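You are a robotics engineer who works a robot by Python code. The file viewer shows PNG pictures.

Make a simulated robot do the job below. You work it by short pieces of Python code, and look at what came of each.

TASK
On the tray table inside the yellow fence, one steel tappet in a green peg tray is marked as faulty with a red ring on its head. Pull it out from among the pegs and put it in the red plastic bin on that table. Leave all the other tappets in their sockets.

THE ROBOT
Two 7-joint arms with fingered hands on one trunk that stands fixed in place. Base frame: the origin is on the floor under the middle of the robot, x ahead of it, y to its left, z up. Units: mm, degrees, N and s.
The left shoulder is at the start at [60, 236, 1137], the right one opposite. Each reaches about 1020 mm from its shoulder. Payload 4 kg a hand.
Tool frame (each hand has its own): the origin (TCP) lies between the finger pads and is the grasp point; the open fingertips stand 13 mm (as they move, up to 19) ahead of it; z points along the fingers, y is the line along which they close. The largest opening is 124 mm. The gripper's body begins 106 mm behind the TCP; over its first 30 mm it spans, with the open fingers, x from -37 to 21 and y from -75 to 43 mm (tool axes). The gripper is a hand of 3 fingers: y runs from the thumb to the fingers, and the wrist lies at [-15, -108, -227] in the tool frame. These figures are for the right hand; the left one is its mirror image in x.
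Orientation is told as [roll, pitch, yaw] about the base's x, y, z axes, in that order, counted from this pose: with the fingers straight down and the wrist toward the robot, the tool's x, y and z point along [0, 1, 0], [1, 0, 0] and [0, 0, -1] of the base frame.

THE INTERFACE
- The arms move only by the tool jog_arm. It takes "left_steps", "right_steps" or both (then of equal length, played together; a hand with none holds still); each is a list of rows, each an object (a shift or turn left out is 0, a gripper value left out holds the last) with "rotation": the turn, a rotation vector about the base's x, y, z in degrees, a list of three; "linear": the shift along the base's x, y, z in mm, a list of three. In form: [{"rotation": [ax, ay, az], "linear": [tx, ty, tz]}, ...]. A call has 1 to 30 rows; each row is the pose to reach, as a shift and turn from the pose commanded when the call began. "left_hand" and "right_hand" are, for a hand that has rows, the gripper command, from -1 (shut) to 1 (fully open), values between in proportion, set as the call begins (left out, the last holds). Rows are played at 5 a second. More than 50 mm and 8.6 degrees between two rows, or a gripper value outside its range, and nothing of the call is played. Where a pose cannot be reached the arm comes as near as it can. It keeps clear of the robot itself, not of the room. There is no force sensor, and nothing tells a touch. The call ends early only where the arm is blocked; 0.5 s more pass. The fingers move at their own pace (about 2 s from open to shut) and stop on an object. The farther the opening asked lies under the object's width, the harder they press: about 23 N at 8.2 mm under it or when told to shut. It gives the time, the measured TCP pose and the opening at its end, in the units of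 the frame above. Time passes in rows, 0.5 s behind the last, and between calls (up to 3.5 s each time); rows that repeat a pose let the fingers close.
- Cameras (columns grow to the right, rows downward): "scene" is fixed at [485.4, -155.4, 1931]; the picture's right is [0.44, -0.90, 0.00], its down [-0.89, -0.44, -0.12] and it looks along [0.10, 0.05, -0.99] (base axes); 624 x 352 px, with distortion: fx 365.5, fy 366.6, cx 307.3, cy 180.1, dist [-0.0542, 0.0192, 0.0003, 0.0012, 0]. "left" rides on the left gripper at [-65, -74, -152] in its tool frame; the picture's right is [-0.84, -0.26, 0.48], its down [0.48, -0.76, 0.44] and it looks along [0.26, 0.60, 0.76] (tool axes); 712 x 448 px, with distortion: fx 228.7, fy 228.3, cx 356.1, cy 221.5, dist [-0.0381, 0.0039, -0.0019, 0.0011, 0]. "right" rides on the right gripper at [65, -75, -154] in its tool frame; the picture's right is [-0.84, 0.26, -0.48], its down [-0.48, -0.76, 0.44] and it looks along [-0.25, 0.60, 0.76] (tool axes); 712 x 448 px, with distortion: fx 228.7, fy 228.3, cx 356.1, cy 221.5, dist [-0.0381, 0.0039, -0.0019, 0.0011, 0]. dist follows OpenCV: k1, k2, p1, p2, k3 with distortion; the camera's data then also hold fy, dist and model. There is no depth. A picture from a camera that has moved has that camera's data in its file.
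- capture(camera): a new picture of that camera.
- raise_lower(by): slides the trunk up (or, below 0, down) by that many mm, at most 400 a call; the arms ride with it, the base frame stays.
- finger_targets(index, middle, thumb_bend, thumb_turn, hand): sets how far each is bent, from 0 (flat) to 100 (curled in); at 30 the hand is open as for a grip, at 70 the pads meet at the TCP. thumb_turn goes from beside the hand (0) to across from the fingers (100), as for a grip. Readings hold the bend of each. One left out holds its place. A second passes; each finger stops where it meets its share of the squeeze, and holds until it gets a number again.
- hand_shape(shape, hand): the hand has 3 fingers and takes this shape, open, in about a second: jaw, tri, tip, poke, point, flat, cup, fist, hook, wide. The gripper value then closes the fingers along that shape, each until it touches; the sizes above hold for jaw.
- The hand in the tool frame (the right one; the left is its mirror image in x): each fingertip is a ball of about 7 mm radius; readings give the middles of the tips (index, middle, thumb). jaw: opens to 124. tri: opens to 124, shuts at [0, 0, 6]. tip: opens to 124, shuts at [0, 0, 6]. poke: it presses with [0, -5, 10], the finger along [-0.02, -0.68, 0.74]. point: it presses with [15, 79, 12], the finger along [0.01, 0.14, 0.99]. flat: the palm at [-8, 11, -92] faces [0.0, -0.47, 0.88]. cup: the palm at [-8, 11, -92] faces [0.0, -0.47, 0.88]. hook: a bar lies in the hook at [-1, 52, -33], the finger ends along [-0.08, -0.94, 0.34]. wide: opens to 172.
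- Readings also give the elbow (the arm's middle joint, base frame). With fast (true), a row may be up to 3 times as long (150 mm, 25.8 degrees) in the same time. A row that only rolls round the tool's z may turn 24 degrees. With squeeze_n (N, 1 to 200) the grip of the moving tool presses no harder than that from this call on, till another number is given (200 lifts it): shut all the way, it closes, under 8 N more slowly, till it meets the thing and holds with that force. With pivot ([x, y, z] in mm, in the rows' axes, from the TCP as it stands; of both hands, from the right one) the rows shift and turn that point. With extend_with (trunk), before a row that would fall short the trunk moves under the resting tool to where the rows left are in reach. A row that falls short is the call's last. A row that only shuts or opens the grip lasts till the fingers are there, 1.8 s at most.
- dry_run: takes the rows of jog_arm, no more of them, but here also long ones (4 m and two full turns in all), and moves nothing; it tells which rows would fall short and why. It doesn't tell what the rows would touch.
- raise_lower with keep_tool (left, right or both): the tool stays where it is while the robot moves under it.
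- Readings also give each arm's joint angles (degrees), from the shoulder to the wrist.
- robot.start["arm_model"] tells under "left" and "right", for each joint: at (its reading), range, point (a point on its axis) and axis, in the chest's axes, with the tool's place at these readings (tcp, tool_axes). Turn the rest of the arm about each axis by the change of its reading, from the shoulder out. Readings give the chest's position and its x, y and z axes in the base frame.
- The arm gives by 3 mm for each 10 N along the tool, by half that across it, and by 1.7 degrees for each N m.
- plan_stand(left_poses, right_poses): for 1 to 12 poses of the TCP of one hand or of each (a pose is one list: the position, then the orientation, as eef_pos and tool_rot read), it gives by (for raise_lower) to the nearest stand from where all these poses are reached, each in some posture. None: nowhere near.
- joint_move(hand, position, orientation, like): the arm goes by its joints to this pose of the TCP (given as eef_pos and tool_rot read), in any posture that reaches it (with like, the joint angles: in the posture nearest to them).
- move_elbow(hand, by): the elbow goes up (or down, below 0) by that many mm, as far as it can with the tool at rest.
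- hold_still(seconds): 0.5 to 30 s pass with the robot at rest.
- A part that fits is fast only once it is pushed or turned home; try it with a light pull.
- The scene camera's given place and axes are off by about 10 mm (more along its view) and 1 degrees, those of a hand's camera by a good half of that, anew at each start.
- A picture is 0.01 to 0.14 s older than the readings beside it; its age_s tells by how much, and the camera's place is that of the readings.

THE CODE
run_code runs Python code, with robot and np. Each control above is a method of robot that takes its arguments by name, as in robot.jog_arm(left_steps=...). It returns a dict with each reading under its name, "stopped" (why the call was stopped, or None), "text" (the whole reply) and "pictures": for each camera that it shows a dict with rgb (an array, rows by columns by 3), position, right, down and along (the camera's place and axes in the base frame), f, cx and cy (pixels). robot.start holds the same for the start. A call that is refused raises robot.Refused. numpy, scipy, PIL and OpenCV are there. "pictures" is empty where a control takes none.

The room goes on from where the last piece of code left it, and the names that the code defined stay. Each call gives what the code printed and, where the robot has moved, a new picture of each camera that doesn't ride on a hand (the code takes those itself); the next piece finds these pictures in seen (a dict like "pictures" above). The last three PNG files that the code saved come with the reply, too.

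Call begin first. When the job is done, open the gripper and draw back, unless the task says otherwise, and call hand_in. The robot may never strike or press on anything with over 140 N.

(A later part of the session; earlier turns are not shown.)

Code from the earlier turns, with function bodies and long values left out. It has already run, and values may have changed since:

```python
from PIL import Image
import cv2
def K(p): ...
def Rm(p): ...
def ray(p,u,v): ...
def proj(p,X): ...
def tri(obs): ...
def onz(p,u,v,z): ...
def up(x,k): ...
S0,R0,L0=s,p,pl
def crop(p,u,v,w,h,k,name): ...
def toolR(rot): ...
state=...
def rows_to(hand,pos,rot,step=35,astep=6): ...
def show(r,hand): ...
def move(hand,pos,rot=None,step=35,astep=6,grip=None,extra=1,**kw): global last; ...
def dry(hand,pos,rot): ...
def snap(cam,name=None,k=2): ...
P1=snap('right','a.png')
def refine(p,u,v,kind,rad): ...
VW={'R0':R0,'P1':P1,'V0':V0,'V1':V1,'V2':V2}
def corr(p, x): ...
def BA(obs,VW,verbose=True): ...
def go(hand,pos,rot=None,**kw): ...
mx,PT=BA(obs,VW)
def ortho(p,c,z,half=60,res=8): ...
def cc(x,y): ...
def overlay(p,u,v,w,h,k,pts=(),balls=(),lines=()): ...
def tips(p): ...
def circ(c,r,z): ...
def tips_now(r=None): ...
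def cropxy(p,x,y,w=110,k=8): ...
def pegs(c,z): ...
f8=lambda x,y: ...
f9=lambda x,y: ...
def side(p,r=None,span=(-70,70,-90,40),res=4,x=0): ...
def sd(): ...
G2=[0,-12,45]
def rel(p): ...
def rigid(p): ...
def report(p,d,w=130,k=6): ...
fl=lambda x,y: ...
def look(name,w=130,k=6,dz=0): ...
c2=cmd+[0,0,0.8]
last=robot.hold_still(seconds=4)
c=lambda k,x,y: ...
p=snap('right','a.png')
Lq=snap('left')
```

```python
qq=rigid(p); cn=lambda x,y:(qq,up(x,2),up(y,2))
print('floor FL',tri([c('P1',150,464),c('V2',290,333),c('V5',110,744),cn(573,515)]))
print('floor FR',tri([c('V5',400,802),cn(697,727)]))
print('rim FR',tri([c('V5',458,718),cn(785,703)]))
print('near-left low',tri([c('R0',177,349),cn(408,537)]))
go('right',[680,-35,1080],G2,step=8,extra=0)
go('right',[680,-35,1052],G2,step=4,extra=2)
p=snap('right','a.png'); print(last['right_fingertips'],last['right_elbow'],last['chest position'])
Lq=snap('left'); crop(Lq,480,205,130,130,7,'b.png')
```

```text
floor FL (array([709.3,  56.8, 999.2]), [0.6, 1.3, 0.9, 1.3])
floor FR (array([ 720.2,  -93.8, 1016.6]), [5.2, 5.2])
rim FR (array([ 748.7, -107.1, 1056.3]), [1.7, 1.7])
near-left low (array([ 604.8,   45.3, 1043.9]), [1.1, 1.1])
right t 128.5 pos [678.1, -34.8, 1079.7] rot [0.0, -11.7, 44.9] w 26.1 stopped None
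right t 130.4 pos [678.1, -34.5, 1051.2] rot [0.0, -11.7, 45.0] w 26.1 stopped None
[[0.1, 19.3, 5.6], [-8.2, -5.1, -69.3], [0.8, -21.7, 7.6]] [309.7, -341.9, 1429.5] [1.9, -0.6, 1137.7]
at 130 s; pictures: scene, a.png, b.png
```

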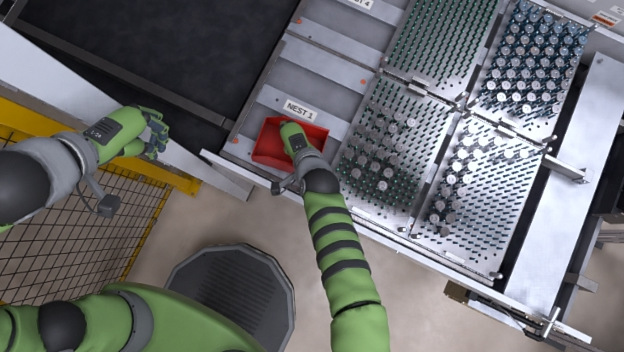

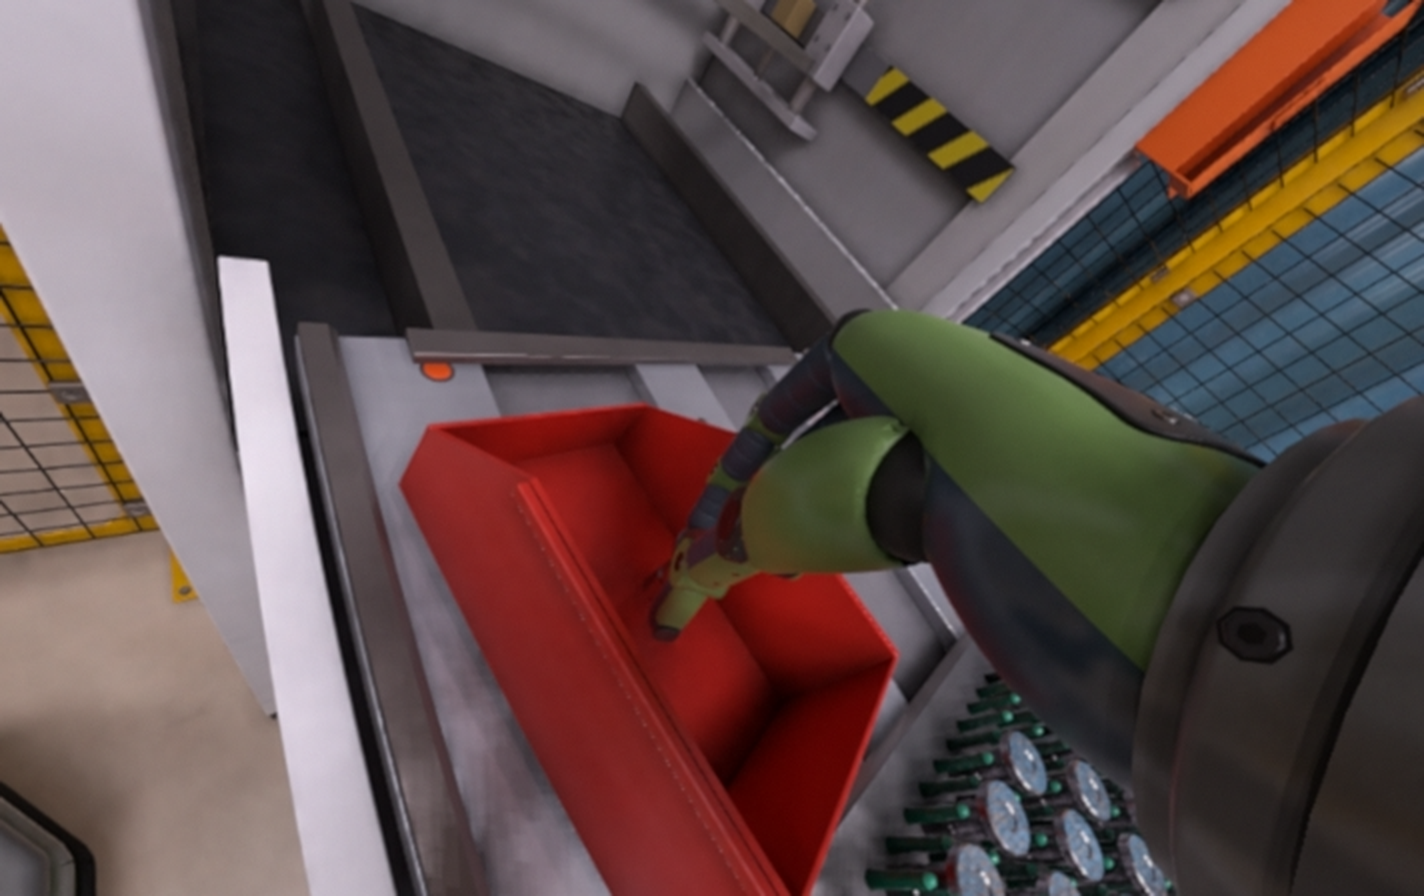

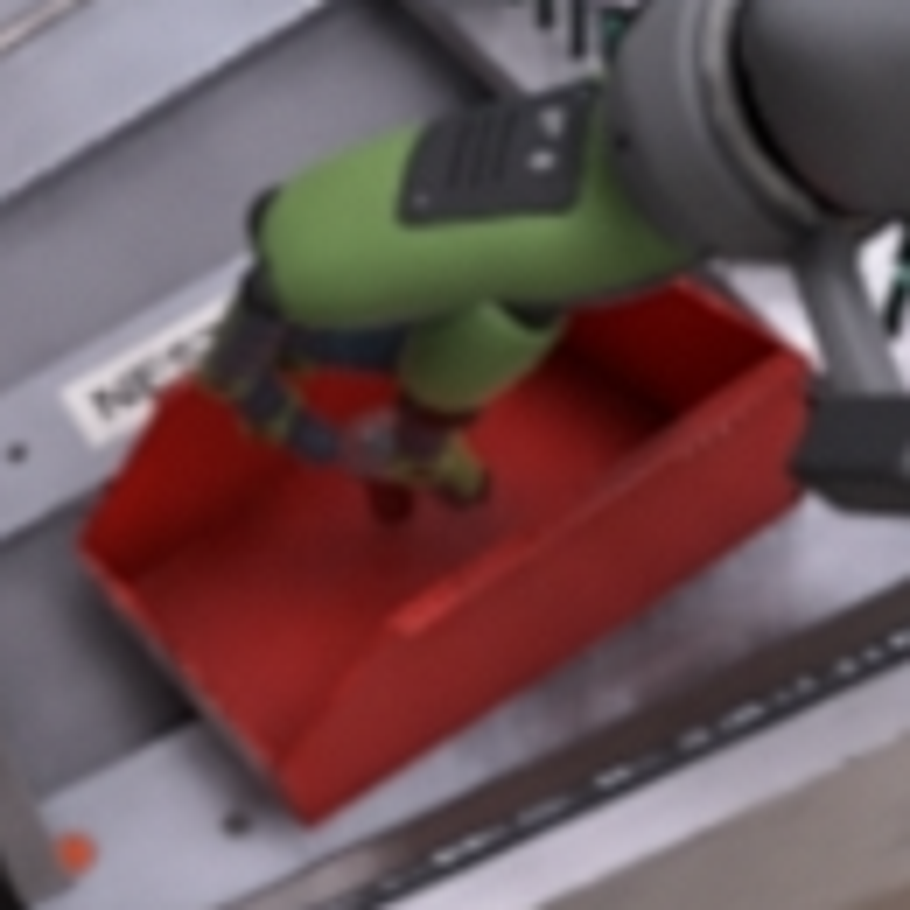

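```python
go('right',[680,-35,1043],G2,step=1.5,extra=2)
move('right',[680,-35,1043],G2,grip=-0.35,extra=7)
Lq=snap('left'); crop(Lq,480,205,130,130,7,'b.png')
go('right',[680,-35,1100],G2,step=8,extra=0)
go('right',[700,-70,1190],G2,step=20,extra=2)
p=snap('right','a.png')
Lq=snap('left'); crop(Lq,480,205,130,130,7,'c.png')
```

```text
right t 132.1 pos [678.1, -33.6, 1042.6] rot [0.0, -11.7, 45.0] w 26.1 stopped None
right t 134.7 pos [678.3, -34.0, 1042.8] rot [0.0, -11.8, 45.0] w 41.9 stopped None
right t 136.8 pos [676.9, -34.6, 1101.8] rot [0.0, -11.8, 45.0] w 41.9 stopped None
right t 138.2 pos [698.6, -69.2, 1190.2] rot [0.0, -11.7, 45.0] w 41.9 stopped None
at 138 s; pictures: scene, b.png, a.png, c.png
```

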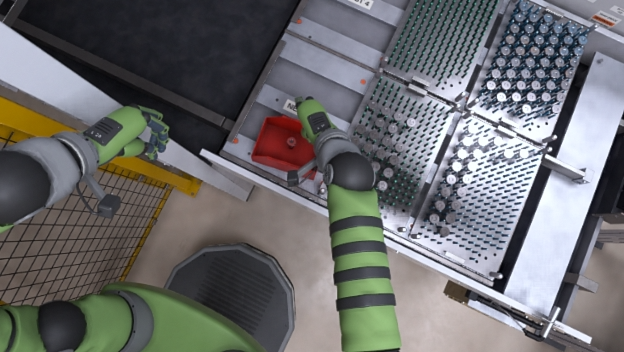

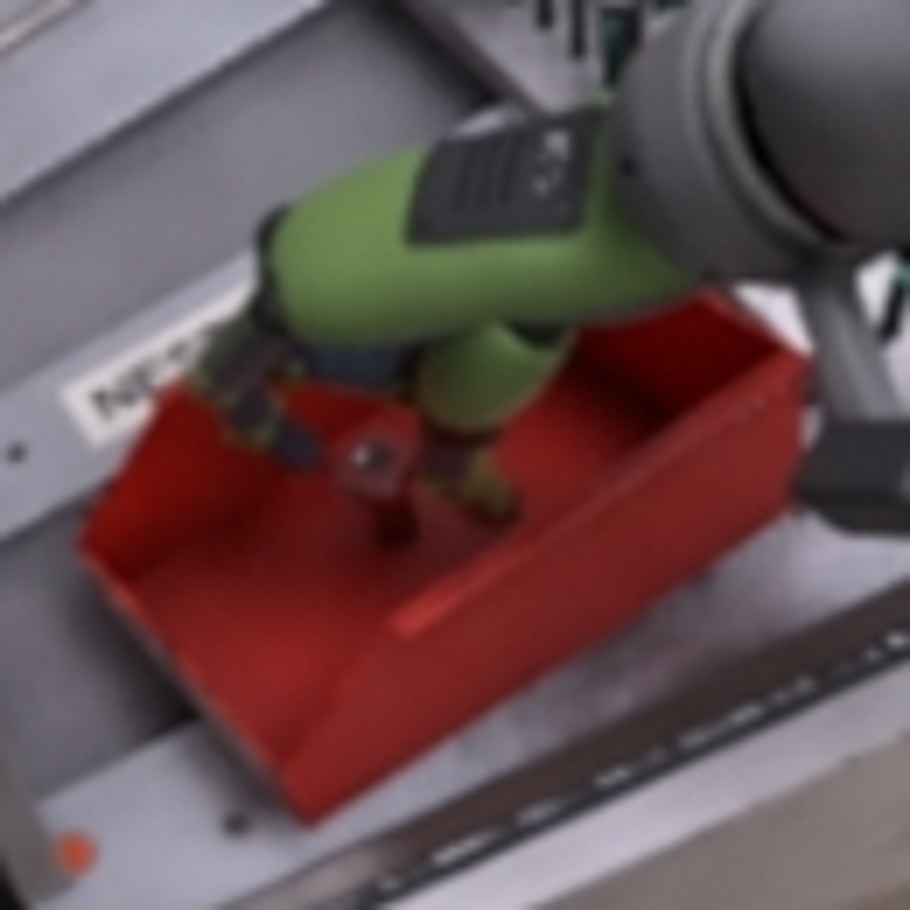

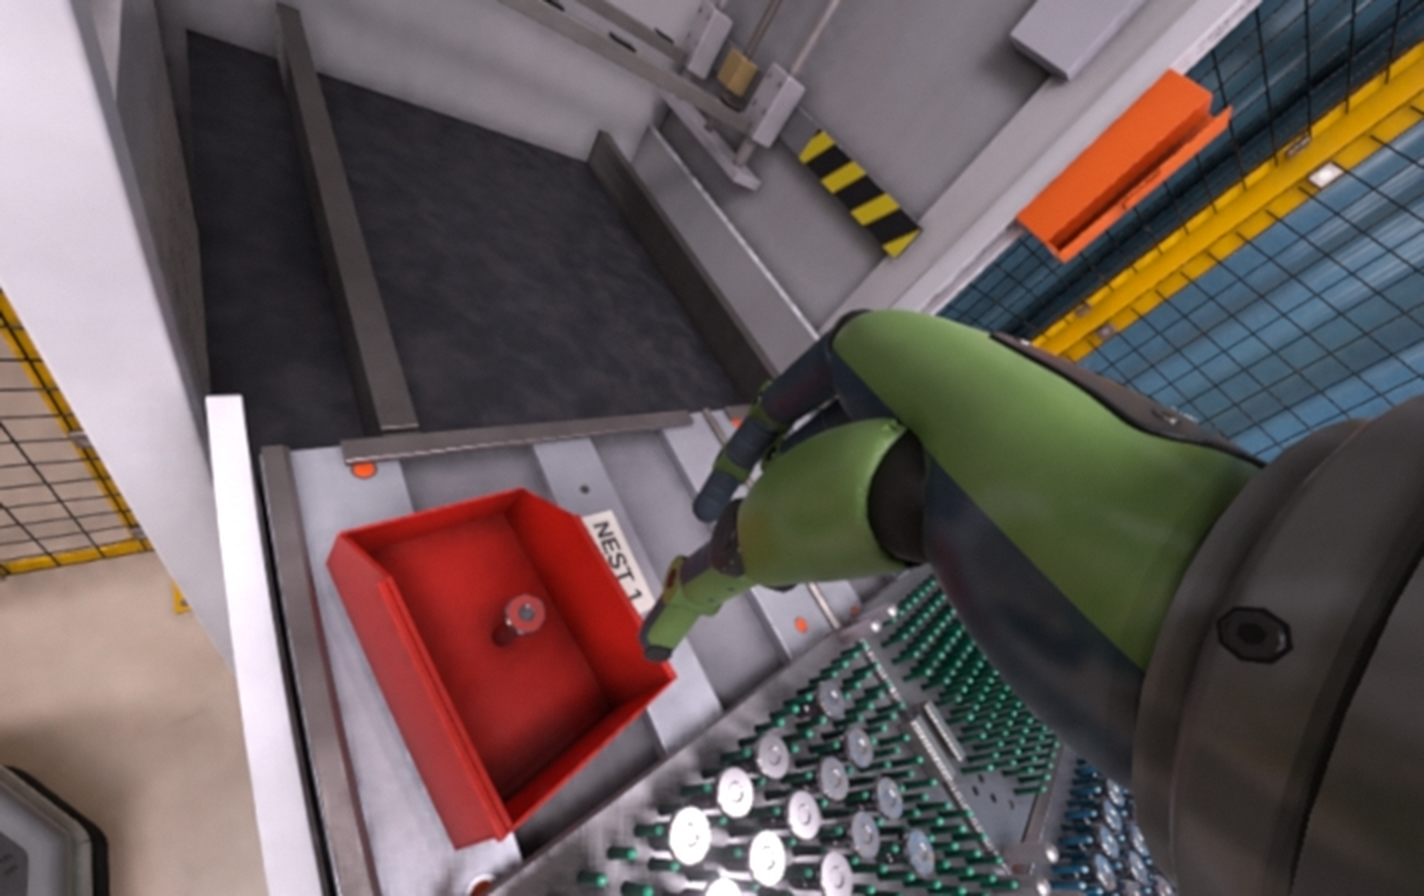

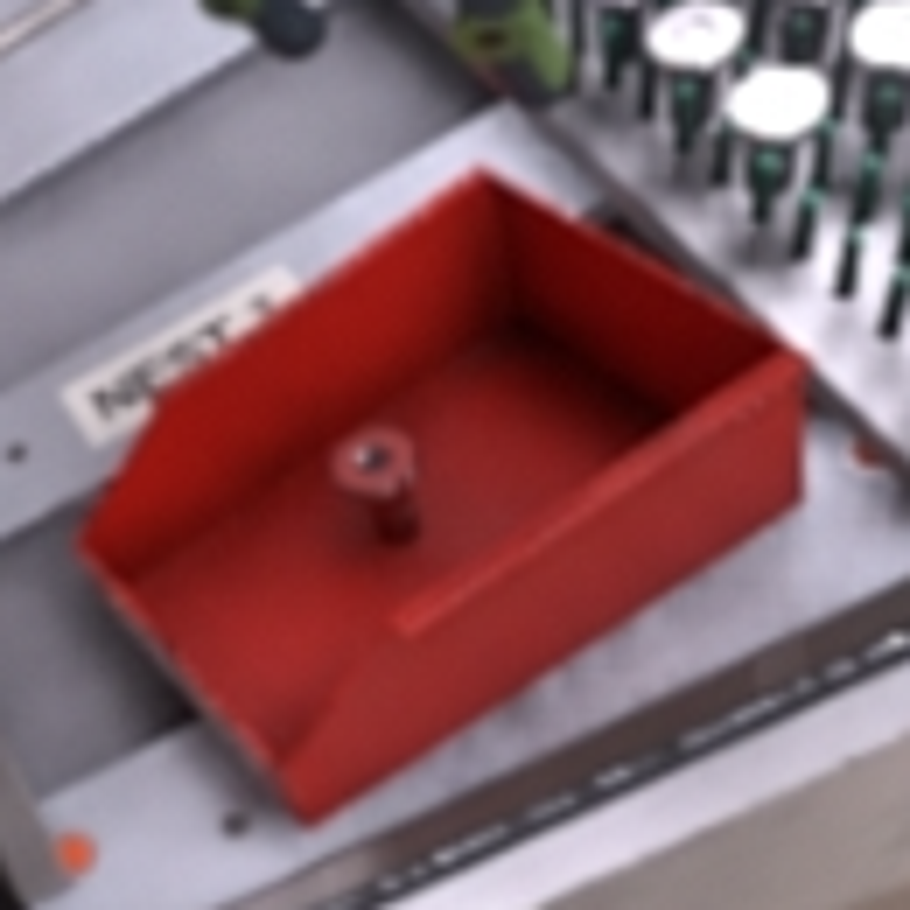

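```python
go('right',[720,-230,1231],[0,0,0],step=25,extra=2)
last=robot.hand_shape(shape='jaw',hand='right')
move('right',state['right'][0],grip=1,extra=5)
pe=snap('right')
go('right',[519,-336,1338],[0,0,0],step=25,extra=2)
move('left',state['left'][0],grip=1,extra=9)
last=robot.hold_still(seconds=3); print(last['right_gripper_width'],last['left_gripper_width'],last['chest position'])
se=snap('scene')
f=lambda p,b,k:np.array(Image.fromarray(p['rgb']).crop(b).resize(((b[2]-b[0])*k,(b[3]-b[1])*k),Image.BICUBIC))
Image.fromarray(np.hstack([f(P1,(60,170,380,410),3),f(pe,(60,170,380,410),3)])).save('a.png')
Image.fromarray(np.vstack([f(S0,(230,0,600,230),3),f(se,(230,0,600,230),3)])).save('b.png')
d=np.abs(cv2.GaussianBlur(se['rgb'].astype(float),(0,0),1)-cv2.GaussianBlur(S0['rgb'].astype(float),(0,0),1)).max(2)
Image.fromarray(np.clip(d*5,0,255).astype(np.uint8)).resize((1248,704)).save('c.png')
```

```text
right t 140.5 pos [717.6, -230.3, 1230.9] rot [0.0, -0.2, 0.1] w 41.9 stopped None
right t 142.9 pos [717.7, -230.2, 1230.8] rot [0.0, -0.1, 0.1] w 117.1 stopped None
right t 146.4 pos [517.3, -335.6, 1337.2] rot [0.0, -0.2, 0.1] w 117.1 stopped None
left t 150.0 pos [504.2, 127.2, 1350.5] rot [0.1, 0.0, -0.1] w 118.5 stopped None
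117.1 118.5 [1.2, -0.1, 1137.2]
at 154 s; pictures: scene, a.png, b.png, c.png
```

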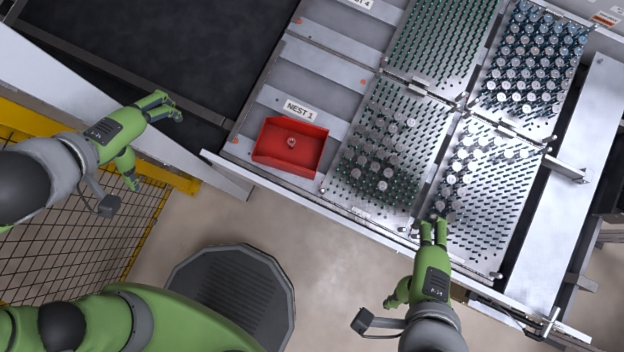

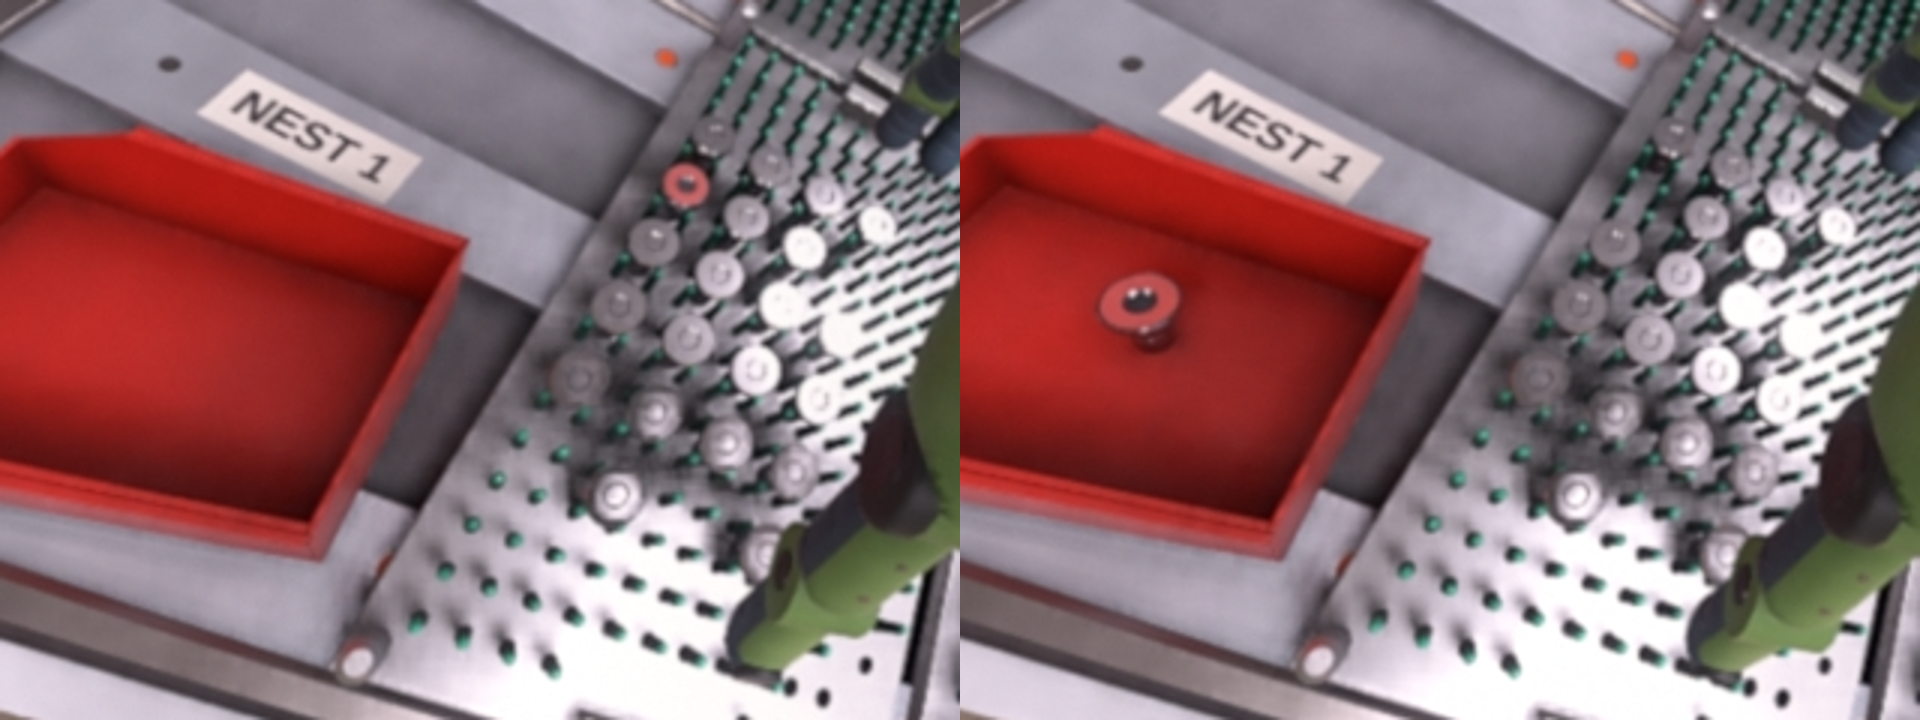

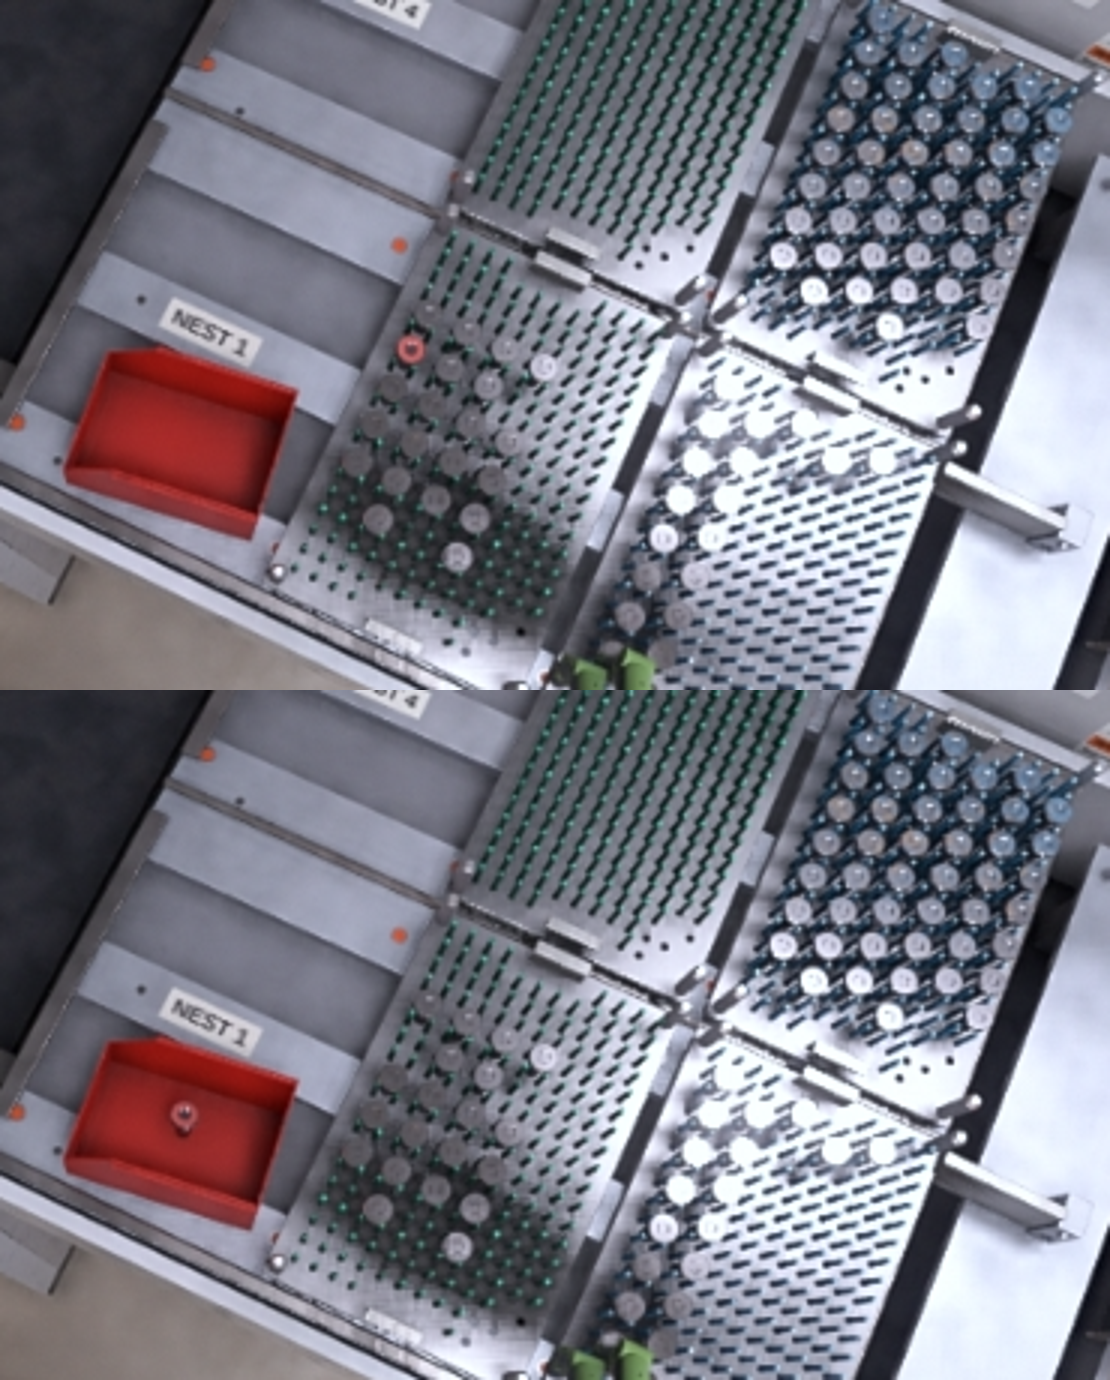

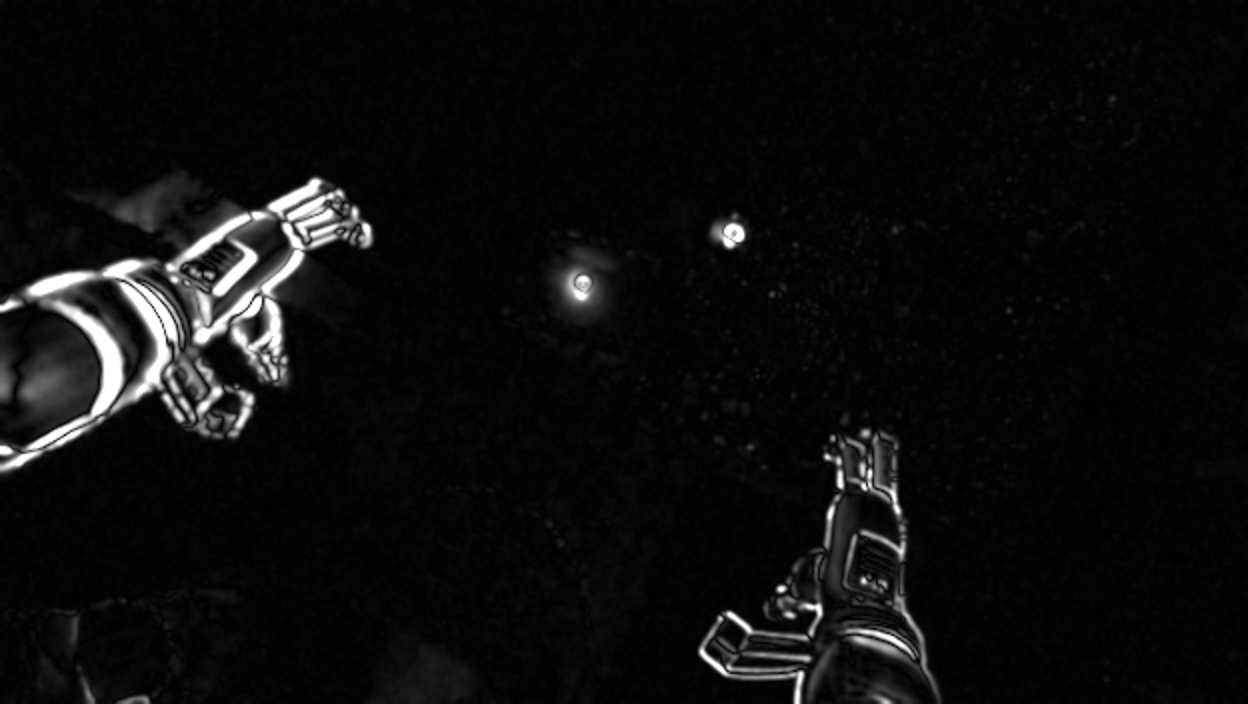

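Request:
hand_in()

```text
Handed in.
```

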